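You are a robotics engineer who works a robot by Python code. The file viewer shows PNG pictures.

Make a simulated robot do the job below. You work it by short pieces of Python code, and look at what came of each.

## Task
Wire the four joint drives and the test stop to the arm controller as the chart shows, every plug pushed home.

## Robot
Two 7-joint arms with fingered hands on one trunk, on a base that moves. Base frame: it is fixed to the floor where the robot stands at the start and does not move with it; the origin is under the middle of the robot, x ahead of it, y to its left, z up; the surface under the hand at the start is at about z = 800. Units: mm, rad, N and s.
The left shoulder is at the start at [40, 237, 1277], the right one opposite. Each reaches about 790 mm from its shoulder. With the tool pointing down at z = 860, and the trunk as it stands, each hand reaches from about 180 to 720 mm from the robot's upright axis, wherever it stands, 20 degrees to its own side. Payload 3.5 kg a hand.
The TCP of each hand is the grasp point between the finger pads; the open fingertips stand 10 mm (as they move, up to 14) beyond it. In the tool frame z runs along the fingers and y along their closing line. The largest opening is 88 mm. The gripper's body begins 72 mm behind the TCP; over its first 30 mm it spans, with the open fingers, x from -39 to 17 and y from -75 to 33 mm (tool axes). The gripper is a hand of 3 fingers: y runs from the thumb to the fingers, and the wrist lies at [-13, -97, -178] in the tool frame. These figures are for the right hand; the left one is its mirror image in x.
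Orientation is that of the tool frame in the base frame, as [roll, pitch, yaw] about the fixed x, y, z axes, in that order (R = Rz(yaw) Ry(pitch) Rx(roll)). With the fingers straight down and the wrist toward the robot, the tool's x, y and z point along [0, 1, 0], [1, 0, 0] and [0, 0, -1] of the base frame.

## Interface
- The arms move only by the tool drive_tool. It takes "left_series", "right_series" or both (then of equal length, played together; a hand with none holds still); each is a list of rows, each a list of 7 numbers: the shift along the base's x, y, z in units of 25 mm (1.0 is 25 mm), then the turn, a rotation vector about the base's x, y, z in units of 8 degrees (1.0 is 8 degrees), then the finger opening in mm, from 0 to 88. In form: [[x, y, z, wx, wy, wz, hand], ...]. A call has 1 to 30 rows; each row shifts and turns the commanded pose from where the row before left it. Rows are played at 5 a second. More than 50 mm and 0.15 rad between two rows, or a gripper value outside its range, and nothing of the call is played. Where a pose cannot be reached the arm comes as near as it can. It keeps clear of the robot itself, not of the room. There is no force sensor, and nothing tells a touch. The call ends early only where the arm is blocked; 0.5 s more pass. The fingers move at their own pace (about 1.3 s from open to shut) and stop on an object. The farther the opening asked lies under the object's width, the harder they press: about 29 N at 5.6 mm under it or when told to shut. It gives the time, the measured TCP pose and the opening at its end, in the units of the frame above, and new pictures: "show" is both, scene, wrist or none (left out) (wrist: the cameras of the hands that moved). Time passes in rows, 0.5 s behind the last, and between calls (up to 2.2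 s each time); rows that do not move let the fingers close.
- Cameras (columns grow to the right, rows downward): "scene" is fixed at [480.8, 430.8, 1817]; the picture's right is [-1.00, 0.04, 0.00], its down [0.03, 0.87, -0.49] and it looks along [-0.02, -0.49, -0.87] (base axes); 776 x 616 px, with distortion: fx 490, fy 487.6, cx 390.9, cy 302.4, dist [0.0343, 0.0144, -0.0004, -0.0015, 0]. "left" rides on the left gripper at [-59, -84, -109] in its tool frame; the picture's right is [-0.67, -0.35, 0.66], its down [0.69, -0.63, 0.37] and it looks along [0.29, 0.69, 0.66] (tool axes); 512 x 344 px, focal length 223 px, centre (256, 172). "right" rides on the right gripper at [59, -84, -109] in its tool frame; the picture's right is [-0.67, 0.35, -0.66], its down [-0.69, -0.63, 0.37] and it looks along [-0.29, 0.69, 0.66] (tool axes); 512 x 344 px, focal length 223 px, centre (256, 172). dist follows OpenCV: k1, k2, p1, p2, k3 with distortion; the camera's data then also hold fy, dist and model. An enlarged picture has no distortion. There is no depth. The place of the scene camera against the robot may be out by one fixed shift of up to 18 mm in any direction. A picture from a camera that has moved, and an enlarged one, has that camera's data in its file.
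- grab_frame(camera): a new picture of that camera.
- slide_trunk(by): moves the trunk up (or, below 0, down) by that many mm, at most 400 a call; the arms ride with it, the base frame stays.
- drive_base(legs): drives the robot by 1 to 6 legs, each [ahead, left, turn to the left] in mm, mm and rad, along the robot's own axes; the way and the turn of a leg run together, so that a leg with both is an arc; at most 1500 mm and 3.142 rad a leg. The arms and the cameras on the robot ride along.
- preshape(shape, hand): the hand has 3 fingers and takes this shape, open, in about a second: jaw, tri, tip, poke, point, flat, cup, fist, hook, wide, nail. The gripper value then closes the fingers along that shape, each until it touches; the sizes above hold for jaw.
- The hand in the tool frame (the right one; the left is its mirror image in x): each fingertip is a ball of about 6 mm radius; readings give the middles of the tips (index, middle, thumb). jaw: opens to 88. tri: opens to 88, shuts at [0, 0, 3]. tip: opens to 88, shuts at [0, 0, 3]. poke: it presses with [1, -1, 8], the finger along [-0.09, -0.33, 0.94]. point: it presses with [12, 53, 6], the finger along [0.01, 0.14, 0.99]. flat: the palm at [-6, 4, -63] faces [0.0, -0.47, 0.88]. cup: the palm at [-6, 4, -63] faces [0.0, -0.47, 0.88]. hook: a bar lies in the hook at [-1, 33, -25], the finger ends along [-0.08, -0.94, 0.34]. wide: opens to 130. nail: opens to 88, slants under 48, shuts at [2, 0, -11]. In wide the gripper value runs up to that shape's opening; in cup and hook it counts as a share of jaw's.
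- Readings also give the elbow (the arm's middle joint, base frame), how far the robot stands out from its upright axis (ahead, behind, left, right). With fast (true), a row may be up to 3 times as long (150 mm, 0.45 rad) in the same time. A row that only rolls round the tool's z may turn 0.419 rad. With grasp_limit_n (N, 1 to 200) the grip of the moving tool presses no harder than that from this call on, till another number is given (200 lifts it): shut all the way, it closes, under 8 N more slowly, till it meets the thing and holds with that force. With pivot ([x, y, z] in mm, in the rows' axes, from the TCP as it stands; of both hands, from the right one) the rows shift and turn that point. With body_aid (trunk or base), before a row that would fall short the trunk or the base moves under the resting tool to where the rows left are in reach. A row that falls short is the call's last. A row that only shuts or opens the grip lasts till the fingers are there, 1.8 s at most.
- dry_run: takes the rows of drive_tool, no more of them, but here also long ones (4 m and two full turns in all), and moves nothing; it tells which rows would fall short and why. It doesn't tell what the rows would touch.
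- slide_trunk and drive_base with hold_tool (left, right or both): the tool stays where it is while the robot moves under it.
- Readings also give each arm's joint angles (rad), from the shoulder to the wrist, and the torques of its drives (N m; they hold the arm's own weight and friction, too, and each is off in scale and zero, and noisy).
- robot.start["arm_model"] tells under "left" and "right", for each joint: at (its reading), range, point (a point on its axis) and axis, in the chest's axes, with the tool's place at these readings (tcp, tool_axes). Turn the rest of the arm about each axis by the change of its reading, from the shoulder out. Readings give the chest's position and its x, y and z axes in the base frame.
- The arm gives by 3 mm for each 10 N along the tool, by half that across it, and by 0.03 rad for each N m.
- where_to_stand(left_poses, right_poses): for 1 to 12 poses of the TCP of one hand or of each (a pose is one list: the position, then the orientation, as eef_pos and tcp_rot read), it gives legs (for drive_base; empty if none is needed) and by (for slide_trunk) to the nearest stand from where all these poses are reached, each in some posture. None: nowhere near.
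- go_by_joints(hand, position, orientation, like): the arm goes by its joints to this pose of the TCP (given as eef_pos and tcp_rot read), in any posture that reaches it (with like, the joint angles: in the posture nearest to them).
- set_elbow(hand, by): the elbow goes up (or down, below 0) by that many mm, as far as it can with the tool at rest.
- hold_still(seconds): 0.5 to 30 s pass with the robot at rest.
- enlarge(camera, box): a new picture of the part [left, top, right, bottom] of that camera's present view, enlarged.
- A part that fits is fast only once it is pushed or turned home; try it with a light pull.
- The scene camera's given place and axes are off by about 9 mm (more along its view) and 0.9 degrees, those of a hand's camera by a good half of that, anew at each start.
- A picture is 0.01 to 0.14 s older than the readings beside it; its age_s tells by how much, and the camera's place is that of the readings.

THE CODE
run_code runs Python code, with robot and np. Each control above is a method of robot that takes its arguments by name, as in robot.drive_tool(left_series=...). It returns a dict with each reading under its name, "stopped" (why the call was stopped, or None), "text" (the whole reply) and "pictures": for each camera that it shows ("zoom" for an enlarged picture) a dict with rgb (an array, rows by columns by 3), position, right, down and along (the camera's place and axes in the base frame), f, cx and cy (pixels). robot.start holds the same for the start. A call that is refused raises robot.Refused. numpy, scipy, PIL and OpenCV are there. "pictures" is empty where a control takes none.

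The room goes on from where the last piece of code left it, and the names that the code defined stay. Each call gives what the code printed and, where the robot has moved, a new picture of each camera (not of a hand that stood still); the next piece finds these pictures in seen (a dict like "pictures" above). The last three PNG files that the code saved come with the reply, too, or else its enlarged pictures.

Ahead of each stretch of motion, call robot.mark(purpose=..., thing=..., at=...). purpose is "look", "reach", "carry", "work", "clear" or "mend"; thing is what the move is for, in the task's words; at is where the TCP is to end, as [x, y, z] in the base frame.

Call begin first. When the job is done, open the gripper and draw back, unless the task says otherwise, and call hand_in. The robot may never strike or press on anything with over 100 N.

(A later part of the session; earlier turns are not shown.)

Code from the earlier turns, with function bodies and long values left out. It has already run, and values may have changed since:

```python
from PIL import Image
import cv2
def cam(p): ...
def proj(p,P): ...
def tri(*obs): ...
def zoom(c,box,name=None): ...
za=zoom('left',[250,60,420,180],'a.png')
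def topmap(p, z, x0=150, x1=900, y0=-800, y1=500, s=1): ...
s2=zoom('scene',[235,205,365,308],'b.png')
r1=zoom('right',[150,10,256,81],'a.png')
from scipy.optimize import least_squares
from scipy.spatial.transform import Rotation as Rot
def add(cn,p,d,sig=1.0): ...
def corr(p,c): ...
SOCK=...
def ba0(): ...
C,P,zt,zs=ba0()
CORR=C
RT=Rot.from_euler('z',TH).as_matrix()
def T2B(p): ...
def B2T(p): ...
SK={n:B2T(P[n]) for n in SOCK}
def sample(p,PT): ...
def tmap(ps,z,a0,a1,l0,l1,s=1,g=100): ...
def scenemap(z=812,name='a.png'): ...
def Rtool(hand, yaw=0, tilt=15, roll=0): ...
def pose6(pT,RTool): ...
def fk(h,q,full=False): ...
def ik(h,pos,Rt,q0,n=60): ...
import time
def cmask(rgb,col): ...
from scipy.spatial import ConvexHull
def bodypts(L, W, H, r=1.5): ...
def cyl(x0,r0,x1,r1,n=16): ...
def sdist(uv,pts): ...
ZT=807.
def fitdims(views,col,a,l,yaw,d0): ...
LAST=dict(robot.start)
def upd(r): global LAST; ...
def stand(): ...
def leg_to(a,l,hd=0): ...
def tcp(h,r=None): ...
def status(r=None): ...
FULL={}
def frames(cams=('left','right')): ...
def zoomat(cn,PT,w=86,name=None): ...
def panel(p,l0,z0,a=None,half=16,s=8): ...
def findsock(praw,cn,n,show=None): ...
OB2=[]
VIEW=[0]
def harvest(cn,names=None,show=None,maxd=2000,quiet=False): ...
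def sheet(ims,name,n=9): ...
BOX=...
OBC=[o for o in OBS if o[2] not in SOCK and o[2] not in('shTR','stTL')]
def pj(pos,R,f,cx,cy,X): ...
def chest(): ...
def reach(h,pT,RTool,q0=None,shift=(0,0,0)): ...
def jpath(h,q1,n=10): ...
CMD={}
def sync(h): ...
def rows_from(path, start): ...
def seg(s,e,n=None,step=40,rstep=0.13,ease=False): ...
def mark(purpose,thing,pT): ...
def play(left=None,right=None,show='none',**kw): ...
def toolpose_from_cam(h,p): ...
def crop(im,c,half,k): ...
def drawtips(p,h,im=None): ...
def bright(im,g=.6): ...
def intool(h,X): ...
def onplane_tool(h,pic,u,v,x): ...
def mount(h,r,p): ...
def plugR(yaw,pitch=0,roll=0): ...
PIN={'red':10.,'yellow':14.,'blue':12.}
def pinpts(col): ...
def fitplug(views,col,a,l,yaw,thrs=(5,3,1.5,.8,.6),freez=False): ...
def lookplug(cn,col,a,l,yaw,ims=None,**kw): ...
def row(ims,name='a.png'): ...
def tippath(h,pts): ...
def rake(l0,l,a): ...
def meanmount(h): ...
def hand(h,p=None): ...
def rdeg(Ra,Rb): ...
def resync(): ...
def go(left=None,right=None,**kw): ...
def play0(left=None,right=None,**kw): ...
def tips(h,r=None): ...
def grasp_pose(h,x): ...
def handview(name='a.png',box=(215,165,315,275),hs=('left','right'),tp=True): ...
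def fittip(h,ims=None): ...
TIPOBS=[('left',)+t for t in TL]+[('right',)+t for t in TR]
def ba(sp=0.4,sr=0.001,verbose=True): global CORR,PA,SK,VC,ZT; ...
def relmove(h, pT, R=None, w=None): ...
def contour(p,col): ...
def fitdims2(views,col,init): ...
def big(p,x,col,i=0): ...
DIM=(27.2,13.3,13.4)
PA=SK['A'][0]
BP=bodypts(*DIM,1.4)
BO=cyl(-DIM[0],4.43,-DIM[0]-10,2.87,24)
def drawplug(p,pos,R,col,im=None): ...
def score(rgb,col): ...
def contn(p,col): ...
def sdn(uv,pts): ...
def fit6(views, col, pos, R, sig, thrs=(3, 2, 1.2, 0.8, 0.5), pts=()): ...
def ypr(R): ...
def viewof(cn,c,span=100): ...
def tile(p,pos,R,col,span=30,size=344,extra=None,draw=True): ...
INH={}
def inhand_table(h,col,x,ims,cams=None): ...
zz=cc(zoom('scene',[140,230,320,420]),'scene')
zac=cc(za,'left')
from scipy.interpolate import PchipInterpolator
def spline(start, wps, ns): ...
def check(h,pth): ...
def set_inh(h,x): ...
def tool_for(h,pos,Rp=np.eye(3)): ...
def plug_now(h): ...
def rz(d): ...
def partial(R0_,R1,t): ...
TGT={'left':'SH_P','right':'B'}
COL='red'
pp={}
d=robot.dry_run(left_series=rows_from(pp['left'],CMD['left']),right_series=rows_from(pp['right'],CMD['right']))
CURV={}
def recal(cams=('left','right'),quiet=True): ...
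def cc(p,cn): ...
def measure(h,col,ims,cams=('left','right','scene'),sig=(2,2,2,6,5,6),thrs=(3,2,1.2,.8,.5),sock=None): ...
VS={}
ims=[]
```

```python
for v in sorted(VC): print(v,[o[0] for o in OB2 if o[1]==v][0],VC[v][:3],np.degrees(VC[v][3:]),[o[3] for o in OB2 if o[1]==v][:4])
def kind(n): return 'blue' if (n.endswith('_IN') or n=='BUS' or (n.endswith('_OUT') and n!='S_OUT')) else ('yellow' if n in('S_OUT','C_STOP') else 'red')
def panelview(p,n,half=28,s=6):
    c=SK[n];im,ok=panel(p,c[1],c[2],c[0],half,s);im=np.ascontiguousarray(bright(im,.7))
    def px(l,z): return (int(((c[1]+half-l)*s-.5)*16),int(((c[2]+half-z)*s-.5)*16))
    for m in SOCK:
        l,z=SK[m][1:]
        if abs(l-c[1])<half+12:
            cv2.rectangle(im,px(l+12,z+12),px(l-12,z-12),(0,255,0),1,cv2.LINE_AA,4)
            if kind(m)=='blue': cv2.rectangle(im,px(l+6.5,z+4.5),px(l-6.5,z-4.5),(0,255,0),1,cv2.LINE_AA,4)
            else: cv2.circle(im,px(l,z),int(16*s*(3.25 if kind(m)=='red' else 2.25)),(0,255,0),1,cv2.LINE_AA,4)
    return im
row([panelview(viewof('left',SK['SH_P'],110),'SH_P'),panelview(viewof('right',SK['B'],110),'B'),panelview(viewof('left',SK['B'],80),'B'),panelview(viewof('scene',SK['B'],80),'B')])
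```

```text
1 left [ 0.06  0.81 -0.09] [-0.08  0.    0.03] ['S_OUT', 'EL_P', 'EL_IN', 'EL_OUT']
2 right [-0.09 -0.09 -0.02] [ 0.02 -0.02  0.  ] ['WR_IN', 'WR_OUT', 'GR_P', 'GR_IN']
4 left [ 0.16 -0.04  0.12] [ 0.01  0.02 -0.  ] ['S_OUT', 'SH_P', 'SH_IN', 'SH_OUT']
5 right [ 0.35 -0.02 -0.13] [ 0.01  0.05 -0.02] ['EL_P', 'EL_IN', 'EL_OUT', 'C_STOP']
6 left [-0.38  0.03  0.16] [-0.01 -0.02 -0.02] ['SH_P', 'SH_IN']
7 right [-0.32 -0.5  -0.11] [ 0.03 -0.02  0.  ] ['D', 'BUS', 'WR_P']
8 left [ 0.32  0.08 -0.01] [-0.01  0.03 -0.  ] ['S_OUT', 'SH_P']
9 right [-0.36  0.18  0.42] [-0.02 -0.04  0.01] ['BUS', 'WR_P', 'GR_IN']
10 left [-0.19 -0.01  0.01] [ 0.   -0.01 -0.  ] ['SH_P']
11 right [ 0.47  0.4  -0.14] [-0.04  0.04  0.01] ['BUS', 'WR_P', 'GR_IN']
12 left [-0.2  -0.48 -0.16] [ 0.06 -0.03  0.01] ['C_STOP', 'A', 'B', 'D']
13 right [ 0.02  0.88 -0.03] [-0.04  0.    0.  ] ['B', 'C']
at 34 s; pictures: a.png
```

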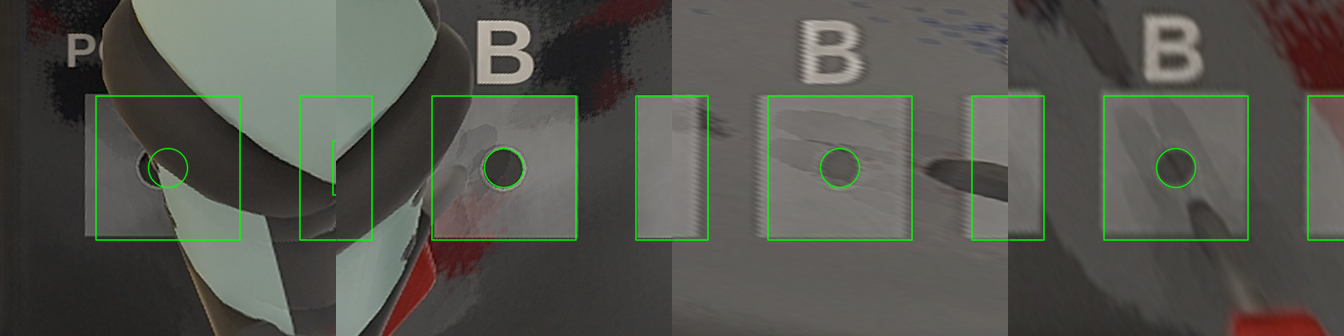

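```python
OB3=[];PL=np.array([12.,12.,12.,11.6]) # plate edge distances: left,right,top,bottom
EDG=[(np.array([0,1,0.]),np.array([0,0,1.])),(np.array([0,-1,0.]),np.array([0,0,1.])),(np.array([0,0,1.]),np.array([0,1,0.])),(np.array([0,0,-1.]),np.array([0,1,0.]))]
def plate_edges(zr,cn,n,rng=3.2):
    p=cc(zr,cn);c=SK[n];out=[];s=8
    o=B2T(p['position']);vd=(c-o)/np.linalg.norm(c-o)
    for e,(nv,tv) in enumerate(EDG):
        r_=rng*(1 if abs(vd[0])>.3 or e>1 else 1.4)
        ts=np.arange(-10.5,10.6,.25);ds=np.arange(-r_-1.5,r_+1.5,1/s)
        PT=c+ts[:,None,None]*tv+(PL[e]+ds)[None,:,None]*nv
        im,ok=sample(p,PT);im=im.astype(np.float32);found=[]
        for k in range(7):
            a=im[k*12:k*12+12].mean(0);okk=ok[k*12:k*12+12].all()
            if not okk: continue
            ch=a[:,2] if n=='S_OUT' else a[:,1];ch=cv2.GaussianBlur(ch[None],(0,0),1.2)[0]
            g=-np.gradient(ch);j=12+g[12:-12].argmax();ins=a[max(0,j-12):j-5].mean(0);outs=a[j+6:j+13].mean(0);kk=2 if n=='S_OUT' else 1
            neutral=lambda v:(v[1]-v[0])<4 and (v[0]-v[1])<.3*v[0]
            if ins[kk]-outs[kk]<10 or ins[kk]<1.12*outs[kk] or not neutral(ins) or ins[1]<50 or ins[1]>175: continue
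            if n!='S_OUT' and (outs[1]-outs[0])>5: continue
            w=np.clip(g[j-5:j+6],0,None)**2;found.append((ts[k*12:k*12+12].mean(),(ds[j-5:j+6]*w).sum()/w.sum()))
        if len(found)<2: continue
        f=np.array(found);best=max((np.abs(f[:,1]-d)<.22+.1/max(abs(vd[0]),.15)*(e<2) for d in f[:,1]),key=lambda m:m.sum())
        if best.sum()<2 or (best.sum()==2 and abs(np.diff(f[best,0])[0])>3.1): continue
        t,d=f[best].mean(0);X=c+t*tv+(PL[e]+d)*nv;uv=proj(p,T2B(X))[0];tt=proj(p,T2B(X+tv))[0]-uv;nn=np.array([-tt[1],tt[0]])/np.linalg.norm(tt)
        out.append((n,e,t,uv,nn,int(best.sum()),d))
    return out
def harvest(cn,names=None,show=None,maxd=2000,quiet=False):
    p=cc(FULL[cn],cn);H,W=p['rgb'].shape[:2];VIEW[0]+=1;out={};oe={}
    for n in names or SOCK:
        X=T2B(SK[n]);u,v=proj(p,X)[0];dep=(X-p['position'])@p['along']
        if dep<30 or not(0<u<W and 0<v<H) or np.linalg.norm(X-p['position'])>maxd: continue
        z=zoomat(cn,SK[n],w=max(86,p['f']*40/dep*1.6));f=findsock(z,cn,n,show)
        if f is not None:
            OB2.append((cn,VIEW[0],cam(z),n,f[1][0],f[1][1]));out[n]=(f[0]-SK[n])[1:].round(1).tolist()
        for n_,e,t,uv,nn,k,d in plate_edges(z,cn,n):
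            OB3.append((cn,VIEW[0],cam(z),n,uv[0],uv[1],e,t,nn,k));oe.setdefault(n,{})['LRTB'[e]]=round(float(d),1)
    if not quiet: print(cn,out,'\n  ',oe)
from scipy.sparse import lil_matrix
SP,SR=0.8,0.0012
def ba(verbose=True):
    global CORR,SK,ZT,PA,VC,PL
    cn3=['scene','left','right'];cnames=sorted({o[2] for o in OBC});views=sorted({o[1] for o in OB2+OB3 if o[0]!='scene'})
    v0={'left':4,'right':5}
    al=[(o[0],o[1],o[2],o[3],o[4],o[5],None) for o in OB2]+[(o[0],v0.get(o[0],-1),o[1],o[2],o[3],o[4],o[5]) for o in OBC]
    al+=[(o[0],-1,o[1],'tip%d'%i,o[2][0],o[2][1],0.7*o[1]['f']/160) for i,o in enumerate(TIPOBS)];n2=len(al)
    al+=[(o[0],o[1],o[2],o[3],o[4],o[5],1.0 if o[9]>3 else 1.6) for o in OB3]
    XT=np.array([T2B(hand(o[0],o[1])[0]+hand(o[0],o[1])[1]@o[3]) for o in TIPOBS])
    pos=np.array([o[2]['position'] for o in al]);R=np.array([np.stack([o[2]['right'],o[2]['down'],o[2]['along']],1) for o in al]);U,_,Vt=np.linalg.svd(R);R=U@Vt
    f,cx,cy=[np.array([o[2][k] for o in al]) for k in('f','cx','cy')];uv=np.array([[o[4],o[5]] for o in al])
    ci=np.array([cn3.index(o[0]) for o in al]);vi=np.array([views.index(o[1]) if o[1] in views else len(views) for o in al])
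    names=SOCK+cnames+['tip%d'%i for i in range(len(TIPOBS))];pi=np.array([names.index(o[3]) for o in al])
    sg=np.array([(1.0 if o[0]=='scene' else .6) if o[6] is None else o[6] for o in al])
    ee=np.array([o[6] for o in OB3],int);En=T2B(np.array([EDG[e][0] for e in ee]).reshape(-1,3));Et=T2B(np.array([EDG[o[6]][1]*o[7] for o in OB3]).reshape(-1,3));NN=np.array([o[8] for o in OB3]).reshape(-1,2)
    k6=np.array([1,1,1,.01,.01,.01]);nv=len(views);bi=np.array([BOX[n] for n in SOCK])
    def un(x):
        C=x[:18].reshape(3,6)*k6;a0,sl,zs,pitch,zt=x[18:23];bl=x[23:29];ba_=x[29:35];V=np.vstack([x[39:39+6*nv].reshape(-1,6)*k6,np.zeros(6)]);Pc=x[39+6*nv:].reshape(-1,3)
        l=bl[bi[:,0]]-pitch*bi[:,1];S=np.stack([a0+ba_[bi[:,0]]+sl*l/1000,l,np.full(18,zs)],1)
        return C,S,V,Pc,zt,pitch,ba_,x[35:39]
    bz=[i for i,n in enumerate(cnames) if n[2]=='B']
    def res(x):
        C,S,V,Pc,zt,pitch,ba_,pl=un(x);X=np.vstack([T2B(S),Pc,XT])[pi];c=C[ci]+V[vi];X[n2:]+=En*pl[ee][:,None]+Et
        p2=pos+np.einsum('nij,nj->ni',R,c[:,:3]);R2=R@Rot.from_rotvec(c[:,3:]).as_matrix()
        q,dep=pj(p2,R2,f,cx,cy,X);s=np.sqrt(sg**2+(0.07*f/dep)**2);d=(q-uv)/s[:,None]
        r=np.r_[d[:n2].ravel(),(d[n2:]*NN).sum(1)];r=np.sign(r)*2*np.sqrt(np.log1p((r/2)**2))
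        return np.concatenate([r,C[0]/[9,9,12,.009,.009,.009],(C[1:]/[3,3,4,.005,.005,.005]).ravel(),(V[:-1]/[SP,SP,SP,SR,SR,SR]).ravel(),ba_/.1,[(pitch-34)/.05],(pl-12)/.3,(Pc[bz,2]-zt)/.7])
    x0=np.r_[np.ravel([CORR[c]/k6 for c in cn3]),PA,3,SK['A'][2],34,ZT,[SK[n][1] for n in SOCK if BOX[n][1]==0],np.zeros(6),PL,np.ravel([VC.get(v,np.zeros(6))/k6 for v in views]),np.ravel([P[n] for n in cnames])]
    s=least_squares(res,x0,max_nfev=60);C,S,V,Pc,zt,pitch,ba_,pl=un(s.x);PL=pl.copy();P.update(zip(cnames,Pc))
    CORR=dict(zip(cn3,C));SK=dict(zip(SOCK,S));ZT=zt;PA=s.x[18];VC=dict(zip(views,V))
    sd=np.sqrt(np.diag(np.linalg.inv(s.jac.T@s.jac)))
    print('cost',round(s.cost,1),'dof',len(s.fun)-len(s.x),'a0,slope,zs,pitch,zt',s.x[18:23],'sd',sd[18:23],'l',s.x[23:29],'PL',PL)
    if verbose:
        for c in cn3: print(c,CORR[c][:3],np.degrees(CORR[c][3:]),'sd',sd[6*cn3.index(c):6*cn3.index(c)+6])
        print('view corr rms',V[:-1,:3].std(),np.degrees(V[:-1,3:].std()))
OB2=[o for o in OB2 if o[1] not in(12,13)]
harvest('scene',quiet=False);t0=time.time()
recal(quiet=False);print(time.time()-t0)
for cn in('left','right'): v=VC[CURV[cn][0]];print(cn,v[:3],np.degrees(v[3:]))
row([panelview(viewof('left',SK['SH_P'],110),'SH_P'),panelview(viewof('right',SK['B'],110),'B'),panelview(viewof('left',SK['B'],80),'B'),panelview(viewof('scene',SK['B'],80),'B')],'b.png')
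ims=[]
for h in TGT: measure(h,'red',ims)
Image.fromarray(np.vstack(ims)).save('a.png')
```

```text
scene {'SH_OUT': [-0.0, 0.1], 'EL_P': [-0.0, 0.0], 'EL_IN': [-0.1, -0.1], 'EL_OUT': [-0.1, -0.0], 'C_STOP': [-0.1, -0.2], 'A': [-0.0, -0.1], 'B': [0.1, 0.1]} 
   {'SH_IN': {'R': 0.0, 'T': 0.7}, 'SH_OUT': {'L': 0.3, 'R': -0.0, 'T': 0.8, 'B': -0.6}, 'EL_P': {'L': 0.3, 'R': -0.2, 'T': 0.6, 'B': -0.5}, 'EL_IN': {'L': 0.4, 'R': -0.0, 'T': 0.6, 'B': -0.5}, 'EL_OUT': {'L': 0.4, 'R': -0.1, 'T': 0.7, 'B': -0.5}, 'C_STOP': {'L': 0.4, 'R': -0.0, 'T': 0.6, 'B': -0.4}, 'A': {'L': 0.5, 'R': -0.3, 'T': 0.5, 'B': -0.3}, 'B': {'L': 0.5, 'R': -0.3, 'T': 0.7, 'B': -0.7}, 'C': {'L': 0.4, 'T': 0.5, 'B': -0.4}}
left {'C_STOP': [0.2, -0.0], 'A': [0.3, 0.0], 'B': [0.1, 0.2], 'D': [-0.2, -0.2]} 
   {'SH_P': {'L': 1.9, 'B': -0.2}, 'SH_IN': {'R': -1.5, 'B': -0.1}, 'EL_OUT': {'R': -1.1, 'T': 0.1, 'B': -0.0}, 'C_STOP': {'L': 1.6, 'R': -1.1, 'T': 0.1, 'B': -0.0}, 'A': {'L': 1.6, 'R': -1.3, 'T': 0.1, 'B': -0.0}, 'B': {'L': 1.5, 'R': -1.1, 'T': 0.0, 'B': -0.0}, 'C': {'L': 1.5, 'R': -1.1, 'T': 0.0, 'B': 0.0}, 'D': {'L': 1.4, 'R': -1.0, 'T': 0.0}}
right {'B': [0.1, -0.0], 'C': [-0.0, 0.0]} 
   {'B': {'R': 0.4, 'T': 0.1, 'B': -0.1}, 'C': {'L': -0.3, 'R': 0.4, 'T': 0.2, 'B': -0.1}}
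cost 33.9 dof 257 a0,slope,zs,pitch,zt [718.06   3.35 836.05  34.01 801.73] sd [0.48 1.37 0.61 0.03 0.9 ] l [ 430.96  350.02  219.95   85.9  -150.2  -287.27] PL [12.12 12.16 12.03 11.67]
scene [-0.75 -1.81  7.51] [-1.   -0.02  0.62] sd [4.59 3.43 1.97 0.27 0.4  0.24]
left [1.75 0.22 6.67] [-0.36  0.04  0.28] sd [0.45 0.48 0.65 0.16 0.11 0.12]
right [ 1.51  3.17 -1.62] [-0.16  0.18  0.16] sd [0.51 0.52 0.63 0.17 0.15 0.12]
view corr rms 0.45984331172296944 0.018435923399917505
12.93384313583374
left [-0.43 -0.84  0.52] [ 0.02 -0.01  0.  ]
right [0.19 1.52 0.19] [-0.04  0.01  0.01]
left SH_P front-sock [-16.59  -0.25  -2.67] tip-sock [-6.61 -0.7  -2.98] ypr [-2.61  1.77  1.42] sd [0.09 0.21 0.1  1.01 0.22 0.41] [214, 136, 54] in tool [18.48  1.58 11.42]
right B front-sock [-14.27   2.62   2.43] tip-sock [-4.37  2.52  3.84] ypr [-0.59 -8.08 -5.16] sd [0.07 0.1  0.06 0.85 0.2  0.29] [223, 154, 40] in tool [-24.61  -4.41   9.84]
at 34 s; pictures: b.png, a.png
```

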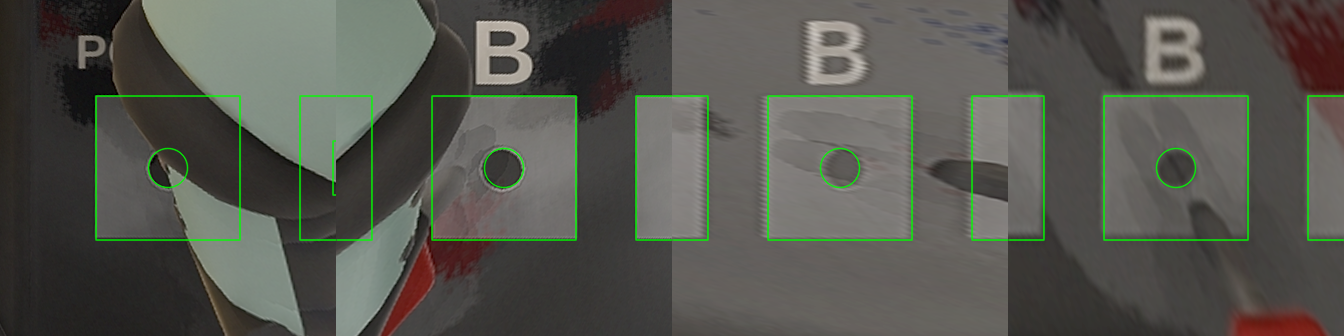

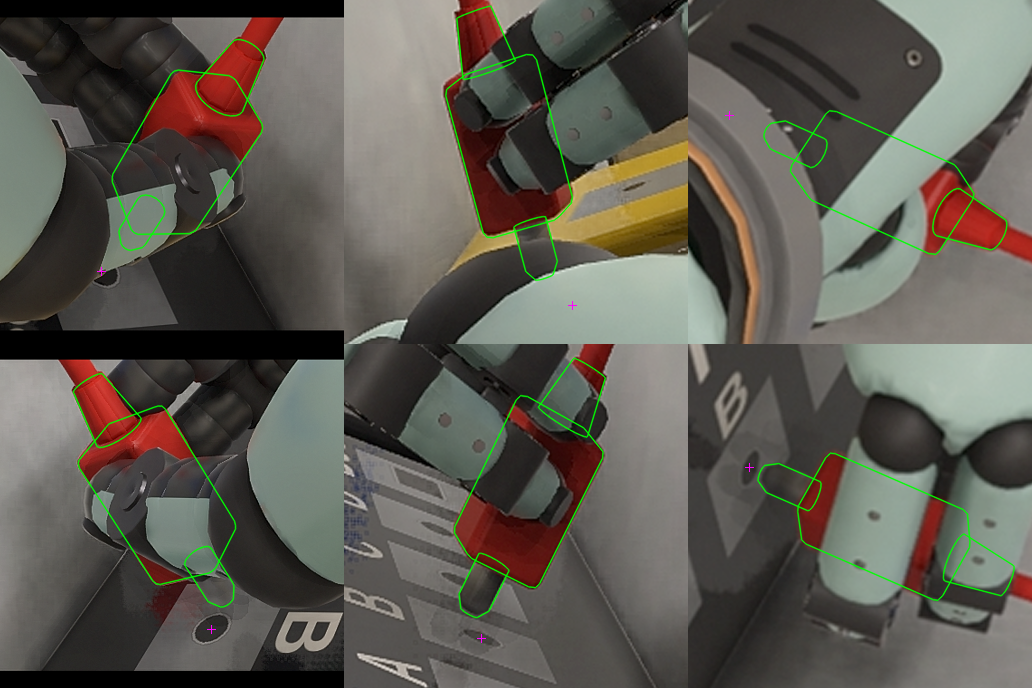

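```python
PLA=0.3
def local(cn,maxd=520,quiet=True):
    # correct this view's pose on the sockets it sees
    CURV.pop(cn,None);n2,n3=len(OB2),len(OB3);harvest(cn,maxd=maxd,quiet=quiet);v=VIEW[0];o2,o3=OB2[n2:],OB3[n3:]
    k6=np.array([1,1,1,.01,.01,.01])
    def res(x):
        c=CORR[cn]+x*k6;r=[]
        for o in o2:
            p=corr(o[2],c);X=T2B(SK[o[3]]);dep=(X-p['position'])@p['along'];r+=list((proj(p,X)[0]-o[4:6])/np.hypot(.6,.07*p['f']/dep))
        for o in o3:
            p=corr(o[2],c);X=T2B(SK[o[3]]+[PLA,0,0]+EDG[o[6]][0]*PL[o[6]]+EDG[o[6]][1]*o[7]);dep=(X-p['position'])@p['along'];r.append((proj(p,X)[0]-o[4:6])@o[8]/np.hypot(1. if o[9]>3 else 1.6,.07*p['f']/dep))
        r=np.array(r);r=np.sign(r)*2*np.sqrt(np.log1p((r/2)**2))
        return np.r_[r,x*k6/[SP,SP,SP,SR,SR,SR]]
    x=least_squares(res,np.zeros(6),loss='linear').x;VC[v]=x*k6;CURV[cn]=(v,np.array(FULL[cn]['position']))
    return len(o2),len(o3),VC[v][:3].round(1).tolist()
def hand(h,p=None):
    if p is None:
        p=FULL[h]
        if h in CURV and np.allclose(CURV[h][1],p['position'],atol=.25) and CURV[h][0] in VC: p=corr(p,VC[CURV[h][0]])
    t,Rm=meanmount(h);Rc=RT.T@np.stack([p['right'],p['down'],p['along']],1);U,_,Vt=np.linalg.svd(Rc);R=U@Vt@Rm.T
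    return B2T(p['position'])-R@t,R
def look(hs=None,name='a.png',**kw):
    frames(('left','right','scene'));print('views',[local(c) for c in('left','right')]);ims=[]
    for h in hs or TGT: measure(h,COL,ims,**kw)
    Image.fromarray(np.vstack(ims)).save(name)
def aim(h,gap,keeproll=None,off=(0,0)):
    # commanded pose that puts the pin's tip gap mm before the socket
    pos,R=plug_now(h);keeproll=(COL!='blue') if keeproll is None else keeproll
    Rp=plugR(0,0,ypr(R)[2] if keeproll else 0)
    return relmove(h,*tool_for(h,SK[TGT[h]]+[-(PIN[COL]+gap),off[0],off[1]],Rp))
look()
mark('work','red plugs into SHOULDER POWER and CONTROLLER B',SK['SH_P']-[18,0,0])
pp={h:seg(CMD[h],aim(h,2.2),n=3) for h in TGT}
for h in TGT: print(h,pp[h][-1][0]-CMD[h][0],check(h,pp[h]))
r=go(pp['left'],pp['right']);look()
```

```text
views [(3, 26, [-0.5, -0.6, 0.5]), (2, 7, [0.3, 1.7, 0.2])]
left SH_P front-sock [-16.43  -0.25  -2.66] tip-sock [-6.45 -0.71 -2.96] ypr [-2.61  1.71  1.26] sd [0.1  0.21 0.1  1.03 0.22 0.4 ] [216, 142, 55] in tool [18.58  0.56 11.76]
right B front-sock [-14.15   2.53   2.53] tip-sock [-4.26  2.37  3.98] ypr [-0.91 -8.34 -4.51] sd [0.07 0.1  0.07 0.89 0.22 0.3 ] [226, 152, 41] in tool [-23.26  -3.64   9.16]
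left [ 3.95 -0.7   2.03] (np.float64(1.5), np.float64(0.018), 3)
right [ 2.66 -2.92  1.07] (np.float64(1.4), np.float64(0.049), 3)
left at [685.17 351.24 841.17] err [ 2.37  1.34 -0.22] rot [-0.1   0.29 -0.05] w 7.0 elb [ 380.  547. 1056.]
right at [680.02  16.14 841.08] err [-3.01 -2.46 -0.03] rot [-0.11  0.1  -0.23] w 6.9 elb [ 448. -242. 1033.]
views [(6, 26, [-0.6, 0.6, 0.2]), (2, 7, [0.2, 1.7, -1.2])]
left SH_P front-sock [-9.48  5.25  2.17] tip-sock [-0.01  8.01  3.86] ypr [16.21 -9.69  8.87] sd [0.13 0.15 0.14 1.34 0.34 0.43] [240, 76, 26] in tool [21.66 -5.24  9.73]
right B front-sock [-12.6   -1.44  -0.83] tip-sock [-2.6  -1.62 -0.68] ypr [-1.07 -0.84 -4.19] sd [0.07 0.1  0.06 0.85 0.19 0.28] [268, 164, 15] in tool [-23.05  -3.7    8.81]
at 35 s; pictures: scene, right, left, a.png
```

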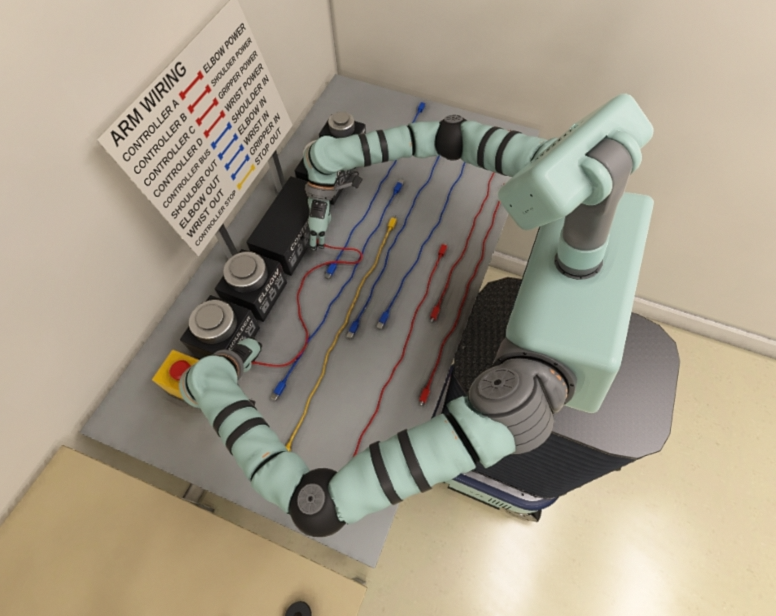

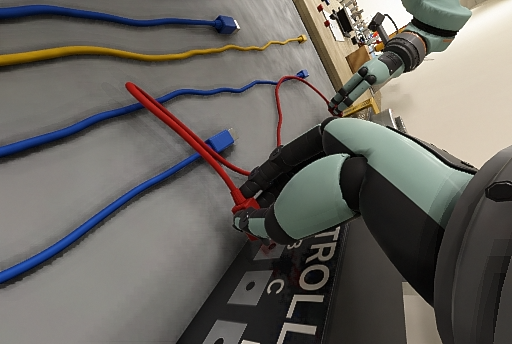

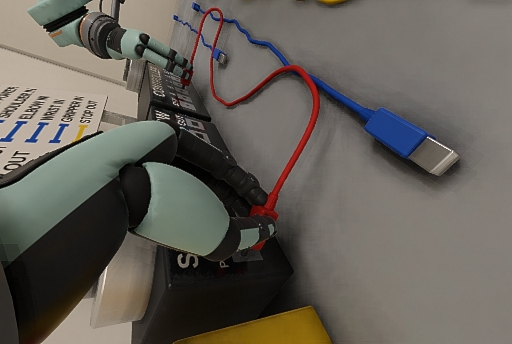

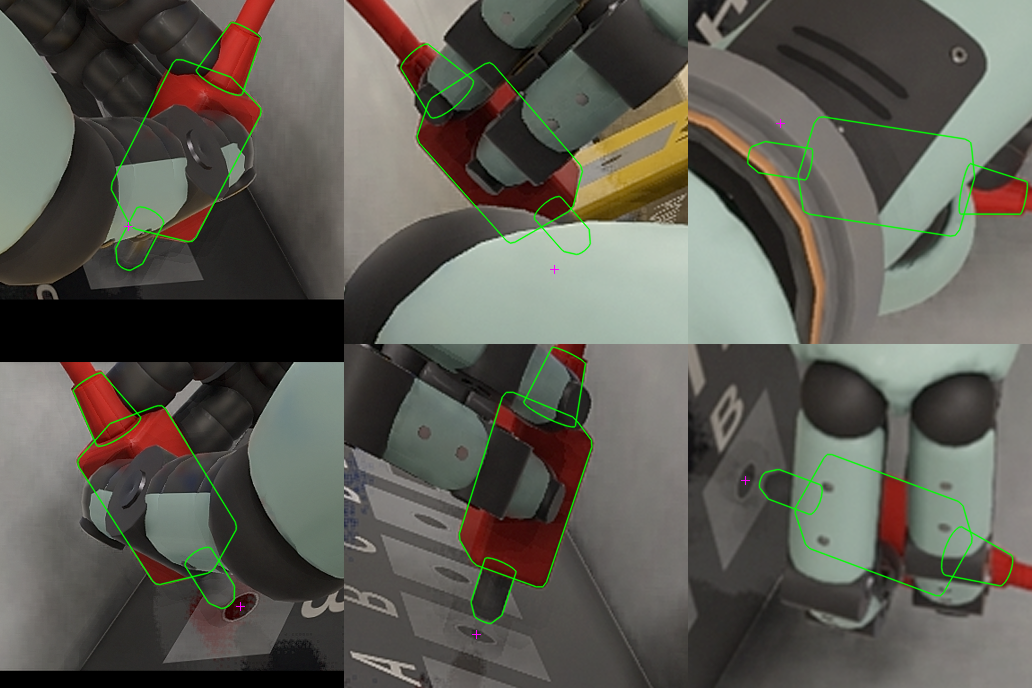

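```python
e=aim('left',2.5);mid=seg(CMD['left'],e,n=2)[0];mid=(mid[0]+[-2.5,0,0],mid[1],mid[2])
pp={'left':spline(CMD['left'],[mid,e],[2,3]),'right':seg(CMD['right'],aim('right',1.5),n=2)}
for h in TGT: print(h,pp[h][-1][0]-CMD[h][0],check(h,pp[h]))
r=go(pp['left'],pp['right']);look();print(LAST['left_fingertips'],LAST['right_fingertips'])
```

```text
left [-2.31  1.54  1.81] (np.float64(2.6), np.float64(0.089), 5)
right [1.23 0.99 1.18] (np.float64(1.0), np.float64(0.012), 2)
left at [682.46 353.04 843.06] err [ 1.97  1.59 -0.14] rot [-0.13  0.13  0.13] w 6.7 elb [ 422.  501. 1054.]
right at [681.46  14.57 841.15] err [-2.8  -5.02 -1.14] rot [ 0.17 -0.09 -0.38] w 6.9 elb [ 452. -233. 1029.]
views [(1, 3, [-0.5, 1.1, -0.6]), (1, 7, [1.6, 1.1, -0.7])]
left SH_P front-sock [-11.95   0.77   1.09] tip-sock [-1.96  0.71  1.43] ypr [-0.32 -1.94  2.48] sd [0.08 0.12 0.08 0.93 0.27 0.31] [235, 99, 59] in tool [22.28 -5.21  9.07]
right B front-sock [-10.58  -1.02  -0.59] tip-sock [-0.58 -1.08 -0.64] ypr [-0.33  0.3   1.16] sd [0.12 0.24 0.25 1.98 0.51 0.49] [285, 11, 17] in tool [-23.4   -3.62   9.41]
[[-5.3, 7.9, 3.3], [9.7, 10.1, 4.5], [1.7, -9.8, 1.7]] [[5.1, 10.3, 2.5], [-9.8, 10.6, 4.4], [-2.3, -10.5, 1.7]]
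at 37 s; pictures: scene, left, a.png
```

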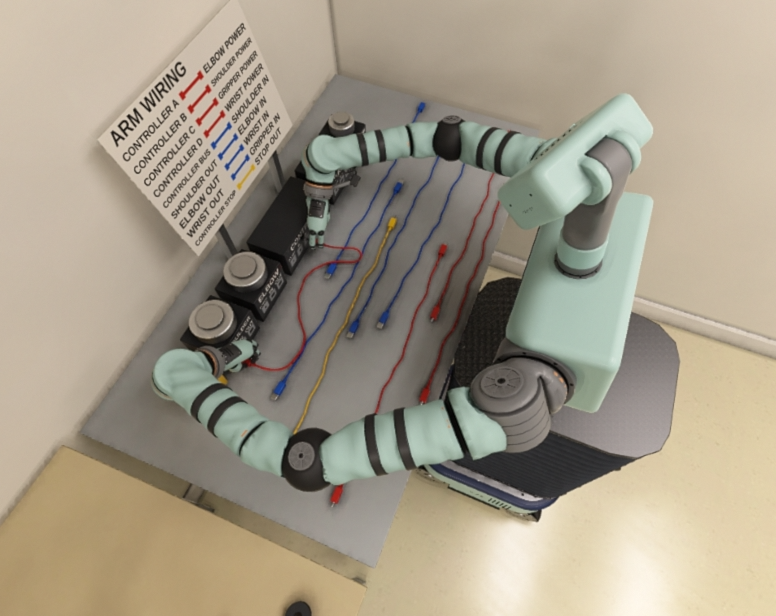

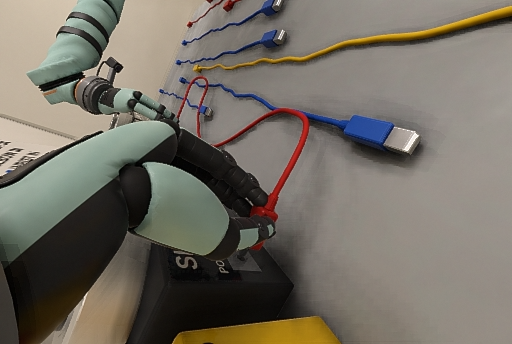

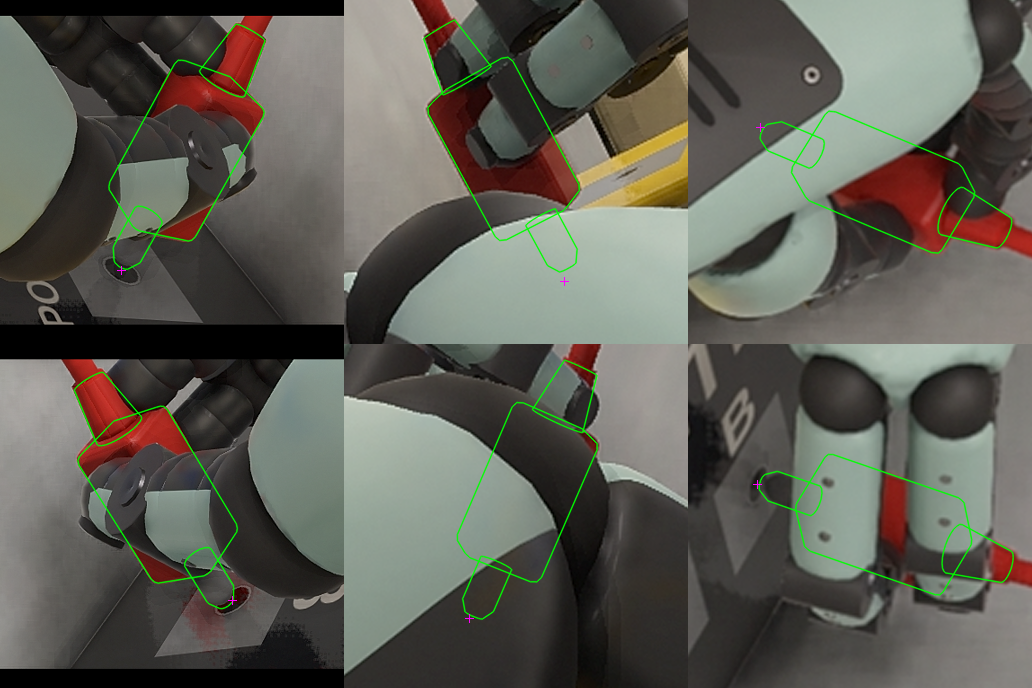

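```python
def push_path(h,over=2.0,step=2.5,fix=1.0):
    pos,R=plug_now(h);d=SK[TGT[h]]-pos;t=SK[TGT[h]]-(pos+R[:,0]*PIN[COL]);s=CMD[h]
    p1=s[0]+[max(0,t[0]-1.5),fix*t[1],fix*t[2]];p2=np.array([s[0][0]+d[0]+over,p1[1],p1[2]])
    return [(p1,s[1],s[2])]*2+seg((p1,s[1],s[2]),(p2,s[1],s[2]),step=step)
tq0={h:np.array(LAST[h+'_joint torques']) for h in TGT}
pp={h:push_path(h) for h in TGT}
r=go(pp['left'],pp['right']);look(sig=(3,2,2,6,5,6));print(LAST['left_fingertips'],LAST['right_fingertips'])
for h in TGT: print(np.array(LAST[h+'_joint torques'])-tq0[h])
```

```text
left at [690.48 351.74 844.21] err [-3.96  1.01  2.43] rot [-0.11  0.07 -0.  ] w 4.7 elb [ 427.  481. 1043.]
right at [690.64  16.49 843.8 ] err [-6.21 -4.18  0.87] rot [ 0.11  0.13 -0.04] w 7.8 elb [ 456. -220. 1033.]
views [(0, 4, [-1.0, 1.4, -0.6]), (2, 8, [1.3, 1.3, -0.4])]
left SH_P front-sock [-5.25 -0.64 -0.4 ] tip-sock [ 4.75 -0.28 -0.44] ypr [2.07 0.18 4.91] sd [0.09 0.12 0.09 1.1  0.27 0.3 ] [239, 83, 61] in tool [20.17 -4.93 11.76]
right B front-sock [-3.65  0.68  0.43] tip-sock [ 6.31 -0.07 -0.11] ypr [-4.32  3.1   1.28] sd [0.12 0.23 0.27 2.28 0.49 0.45] [283, 7, 21] in tool [-21.    -3.4   10.27]
[[-5.9, 10.6, 4.0], [10.4, 10.0, 3.5], [-1.6, -9.2, 2.0]] [[4.2, 12.3, 3.1], [-10.5, 11.9, 5.0], [-0.6, -7.1, 1.7]]
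[ 3.2  -0.11  0.37 -0.79 -0.43  0.7  -0.24]
[ 4.33  2.55  1.55 -3.04 -1.62  1.11 -0.5 ]
at 39 s; pictures: scene, right, left, a.png
```

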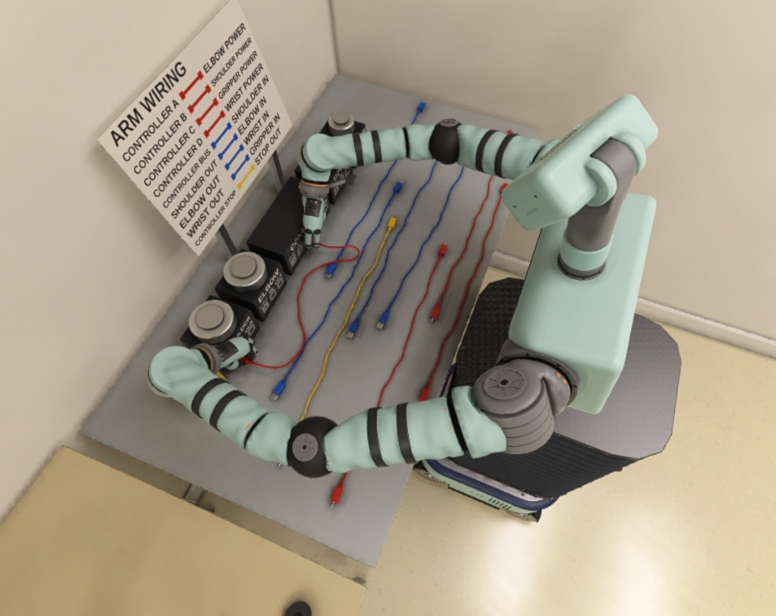

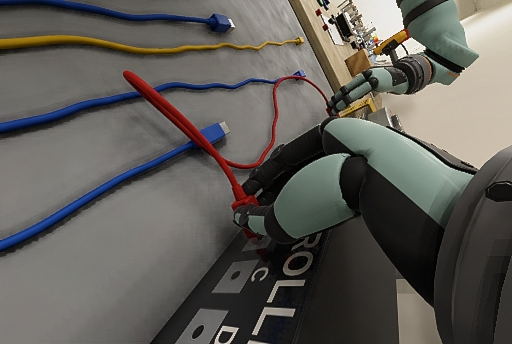

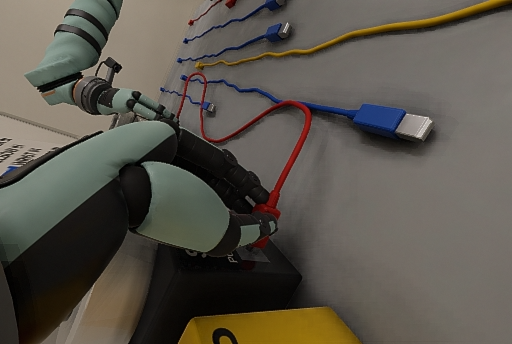

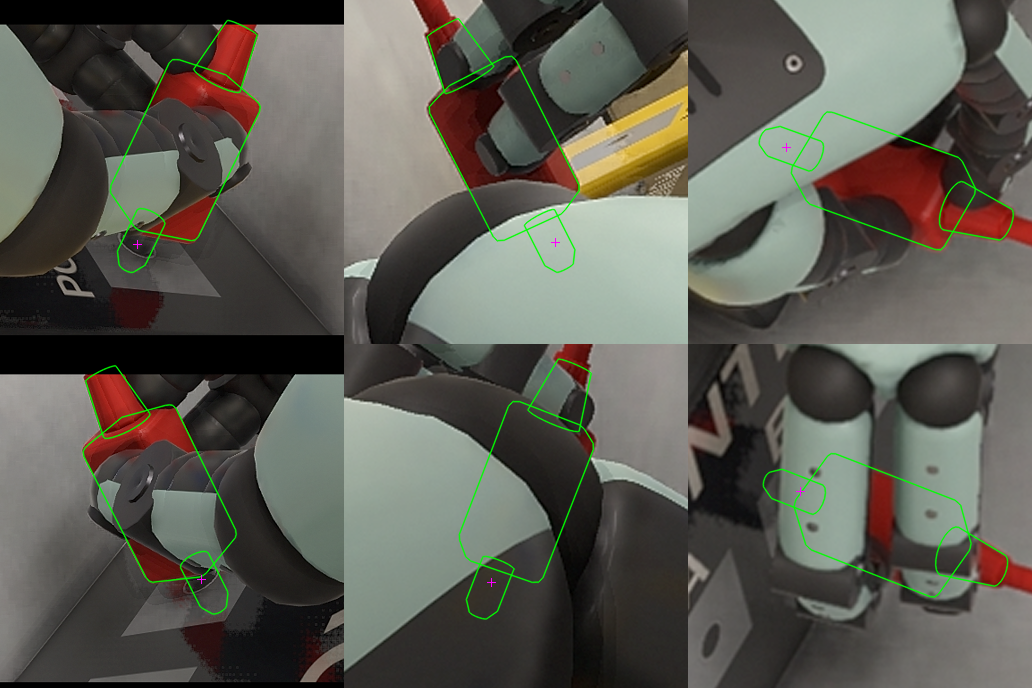

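```python
def force(h,t0):
    q=np.array(LAST[h+'_joint angles']);p,R,pts,axs=fk(h,q,True);cp,cR=chest();J=np.cross(axs,p-pts)/1000
    dt=np.array(LAST[h+'_joint torques'])-t0;w=1/np.array([1.5,1.5,1,1,.25,.25,.15])
    F=np.linalg.lstsq(J*w[:,None],dt*w,rcond=None)[0];return cR@F,(dt-J@F)
for h in TGT: print(h,force(h,tq0[h]))
print(chest(),LAST['trunk travel left (down, up)'],LAST['robot x, y, heading']);print(LAST['text'][-700:])
```

```text
left (array([ 7.45,  0.67, -0.59]), array([ 1.59, -0.86, -0.51, -0.05, -0.06, -0.07,  0.  ]))
right (array([14.84, -1.02, -0.47]), array([ 1.46, -1.11, -0.3 , -0.27, -0.04, -0.09, -0.02]))
(array([ 115.92,   98.31, 1112.9 ]), array([[ 0.98, -0.  ,  0.18],
       [ 0.  ,  1.  ,  0.  ],
       [-0.18, -0.  ,  0.98]])) [-191.0, 264.0] [121.2, 50.7, -0.433]
99, 0.101, 2.948]
right_gripper_width: 7.8
right_shape: jaw
right_fingertips: [[4.2, 12.3, 3.1], [-10.5, 11.9, 5.0], [-0.6, -7.1, 1.7]]
right_joint angles: [1.328, 0.607, -0.944, 0.979, 2.3, -1.518, -0.935]
right_joint torques: [20.91, 7.41, 7.31, -0.39, -1.37, 1.29, -0.37]
right_elbow: [321.0, -391.0, 1033.4]
left joints allow a turn about the tool's z of: [0.349, -1.222]
right joints allow a turn about the tool's z of: [2.967, -0.524]
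trunk travel left (down, up): [-191.0, 264.0]
robot x, y, heading: [121.2, 50.7, -0.433]
stands out: [686.0, 251.0, 451.0, 391.0]
chest position: [146.5, 40.5, 1112.9]
chest axes: [[0.893, -0.411, -0.1833], [0.418, 0.9085, -0.0004], [0.1667, -0.0763, 0.9831]]
at 39 s; pictures: none, as the robot has not moved
```

```python
def adv(h,d,n=3,off=(0,0)):
    s=CMD[h];return seg(s,(s[0]+[d,off[0],off[1]],s[1],s[2]),n=n)
r=go(adv('left',9,4),adv('right',6.5,4));look(sig=(3,2,2,6,5,6));print(LAST['left_fingertips'],LAST['right_fingertips'])
for h in TGT: print(h,force(h,tq0[h])[0])
```

```text
left at [697.16 351.88 844.79] err [-6.29  1.15  3.02] rot [-0.16  0.13 -0.32] w 5.9 elb [ 439.  465. 1041.]
right at [693.18  16.97 844.04] err [-10.17  -3.7    1.1 ] rot [0.19 0.13 0.22] w 8.0 elb [ 459. -208. 1033.]
views [(0, 4, [-0.0, 0.9, -0.1]), (2, 8, [1.4, 1.1, -0.2])]
left SH_P front-sock [-0.2  -0.67 -0.11] tip-sock [9.75 0.32 0.18] ypr [ 5.69 -1.66  4.06] sd [0.19 0.22 0.18 1.4  0.52 0.57] [180, 39, 45] in tool [19.56 -4.69 11.12]
right B front-sock [-3.46  0.28  1.11] tip-sock [ 6.43 -1.1   0.7 ] ypr [-7.93  2.3  -0.89] sd [0.13 0.3  0.34 2.14 0.62 0.6 ] [290, 15, 25] in tool [-18.5   -4.03   9.53]
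[[-6.9, 12.5, 4.0], [9.4, 10.8, 5.1], [-2.1, -5.4, 1.1]] [[6.2, 13.1, 3.4], [-10.5, 11.9, 5.0], [3.0, -6.4, 1.0]]
left [18.15  1.07 -2.75]
right [21.24  0.23 -1.44]
at 40 s; pictures: scene, left, a.png
```

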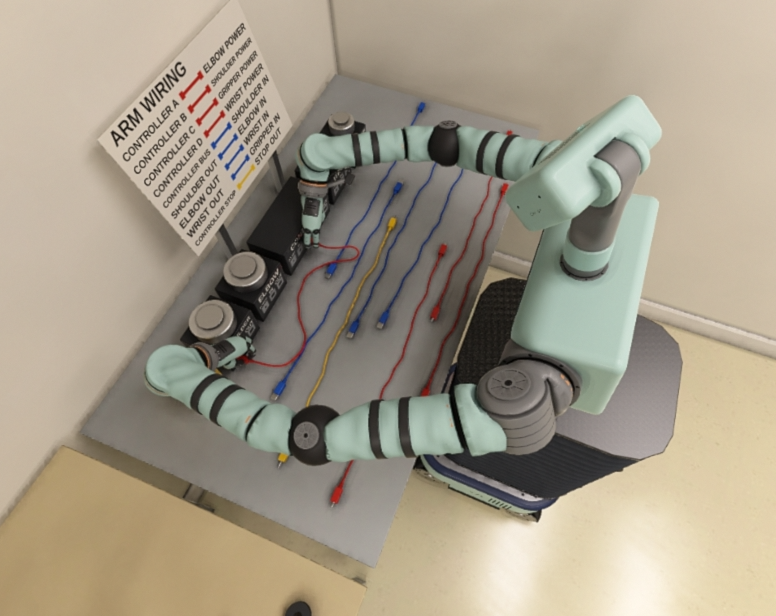

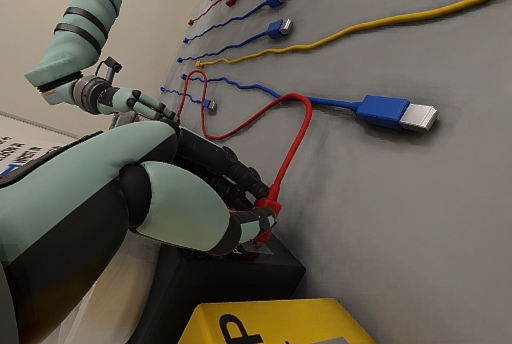

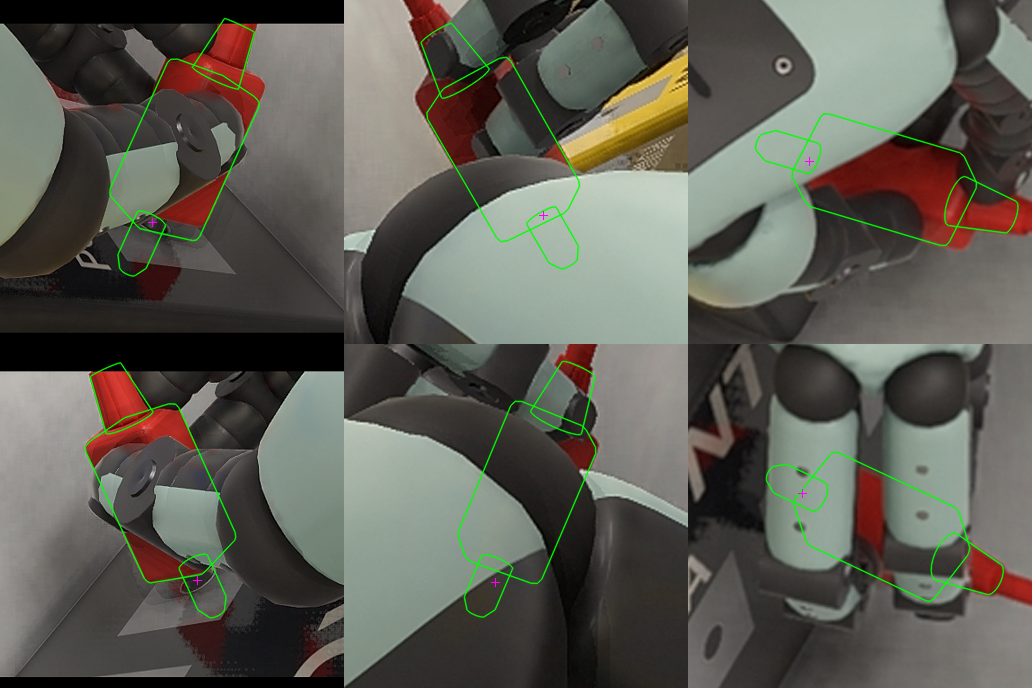

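```python
def best_fit(vs,col,pos,R,sig,starts,thrs=(2.5,1.6,1.,.7,.5)):
    out=[]
    for d in starts:
        f=fit6(vs,col,pos+R@np.array(d[:3],float),R@Rot.from_rotvec(np.radians(d[3:])).as_matrix(),sig,thrs);out.append(f)
    sc=[sum(np.sqrt(f[3])) for f in out];return out[int(np.argmax(sc))]
def measure(h,col,ims,cams=('left','right','scene'),sig=(3,2,2,6,5,6),thrs=(2.5,1.6,1.,.7,.5),sock=None,starts=((0,0,0,0,0,0),(-3.5,0,0,0,0,0),(3.5,0,0,0,0,0))):
    pos,R=plug_now(h);c=pos-R[:,0]*9;cams=[h]+[x for x in cams if x!=h]
    vs=[v for v in(viewof(cn,c,80) for cn in cams) if v is not None]
    pos,R,sd,n=best_fit(vs,col,pos,R,sig,starts,thrs);p,Rh=hand(h);INH[h]=(Rh.T@(pos-p),Rh.T@R);sock=sock or TGT[h]
    print(h,sock,'front-sock',pos-SK[sock],'tip-sock',pos+R[:,0]*PIN[col]-SK[sock],'ypr',ypr(R).round(1),'sd',sd[:3],n,'in tool',INH[h][0].round(1))
    ims.append(np.hstack([tile(v,pos,R,col,extra=[SK[sock]]) for v in vs]+[np.zeros((344,344,3),np.uint8)]*(len(cams)-len(vs))));VS[h]=vs
ims=[]
for h in TGT: measure(h,'red',ims)
Image.fromarray(np.vstack(ims)).save('a.png')
def closeup(h,name=None,span=14,g=.5):
    z=cc(zoomat(h,SK[TGT[h]]-[3,0,0],w=50),h);u,v=proj(z,T2B(SK[TGT[h]]-[2,0,0]))[0]
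    return crop(bright(z['rgb'],g),(u,v),120,2)
row([closeup(h) for h in TGT],'b.png')
```

```text
left SH_P front-sock [-3.19 -0.68 -0.2 ] tip-sock [6.74 0.53 0.03] ypr [ 7.  -1.3  5.5] sd [0.1  0.16 0.12] [266, 63, 80] in tool [16.7 -3.7 10.9]
right B front-sock [-3.54  0.12  1.27] tip-sock [ 6.35 -1.32  0.91] ypr [-8.3  2.  -1.3] sd [0.12 0.34 0.35] [296, 17, 21] in tool [-18.4  -4.2   9.4]
at 40 s; pictures: a.png, b.png
```

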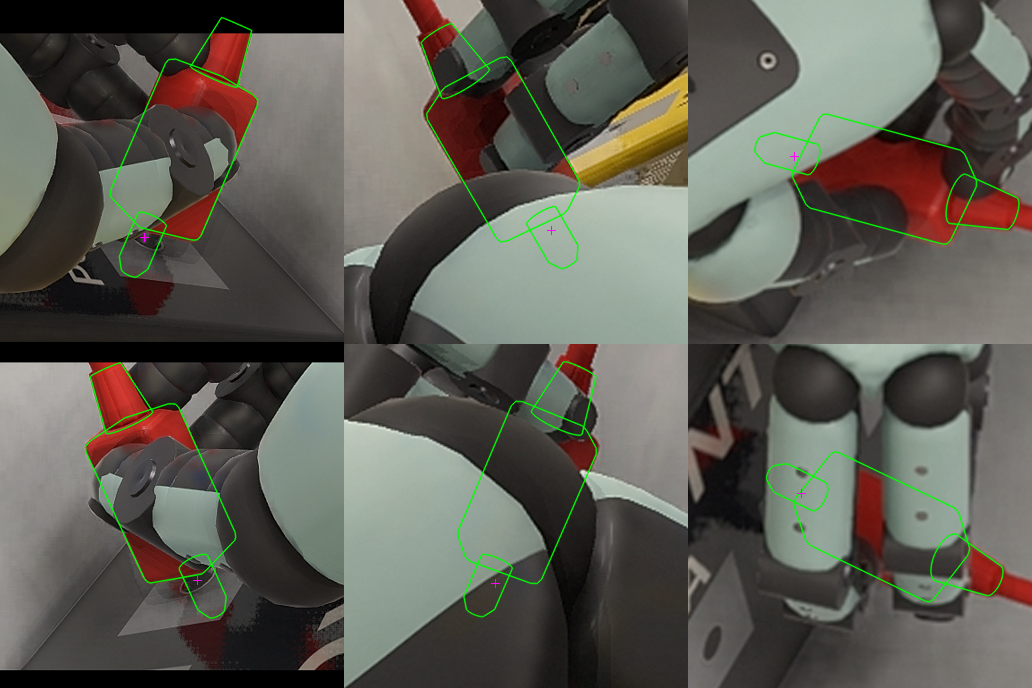

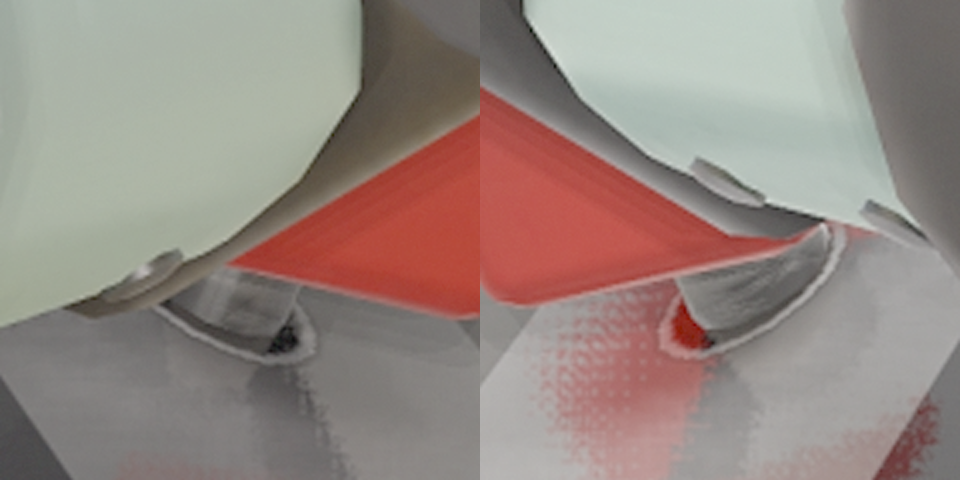

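```python
def straighten(h,gain=1.0,extra=0.,n=4,roll=False):
    pos,R=plug_now(h);y,p,ro=ypr(R);Rc=Rot.from_rotvec(gain*Rot.from_matrix(plugR(0,0,0 if roll else ro)@R.T).as_rotvec()).as_matrix()
    c=SK[TGT[h]]+[2,0,0];ph,Rh=hand(h);d=c+Rc@(ph-c)-ph;s=CMD[h]
    return seg(s,(s[0]+d+[extra,0,0],Rc@s[1],s[2]),n=n)
pp={h:straighten(h,1.0,1.0) for h in TGT}
for h in TGT: print(pp[h][-1][0]-CMD[h][0])
r=go(pp['left'],pp['right']);look();print(LAST['left_fingertips'],LAST['right_fingertips'])
for h in TGT: print(h,force(h,tq0[h])[0])
row([closeup(h) for h in TGT],'b.png')
```

```text
[1.65 2.81 0.52]
[ 1.1  -3.6  -0.88]
left at [702.21 356.45 845.02] err [-2.88  2.91  2.72] rot [-0.01  0.02 -0.18] w 6.8 elb [ 470.  395. 1070.]
right at [697.07  11.76 843.58] err [-7.37 -5.3   1.52] rot [-0.14  0.21  0.38] w 7.9 elb [ 463. -192. 1037.]
views [(1, 5, [-1.4, 0.5, 0.6]), (2, 11, [1.3, 1.0, 0.9])]
left SH_P front-sock [-0.59  0.66  1.14] tip-sock [9.38 1.37 1.36] ypr [ 4.1 -1.3  3.7] sd [0.14 0.5  0.39] [298, 0, 55] in tool [14.8 -3.2 10. ]
right B front-sock [-0.17 -0.65  0.86] tip-sock [ 9.83 -0.85  1.07] ypr [-1.2 -1.2 -4.5] sd [0.11 0.34 0.34] [299, 0, 15] in tool [-18.4  -3.6   9.3]
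[[-8.6, 16.3, 5.2], [11.0, 12.9, 5.5], [-3.3, -3.4, -0.6]] [[6.2, 14.4, 4.0], [-10.7, 13.3, 4.4], [2.1, -5.2, 1.2]]
left [18.78  0.84 -2.96]
right [13.55 -3.06  1.83]
at 42 s; pictures: scene, right, left, a.png, b.png
```

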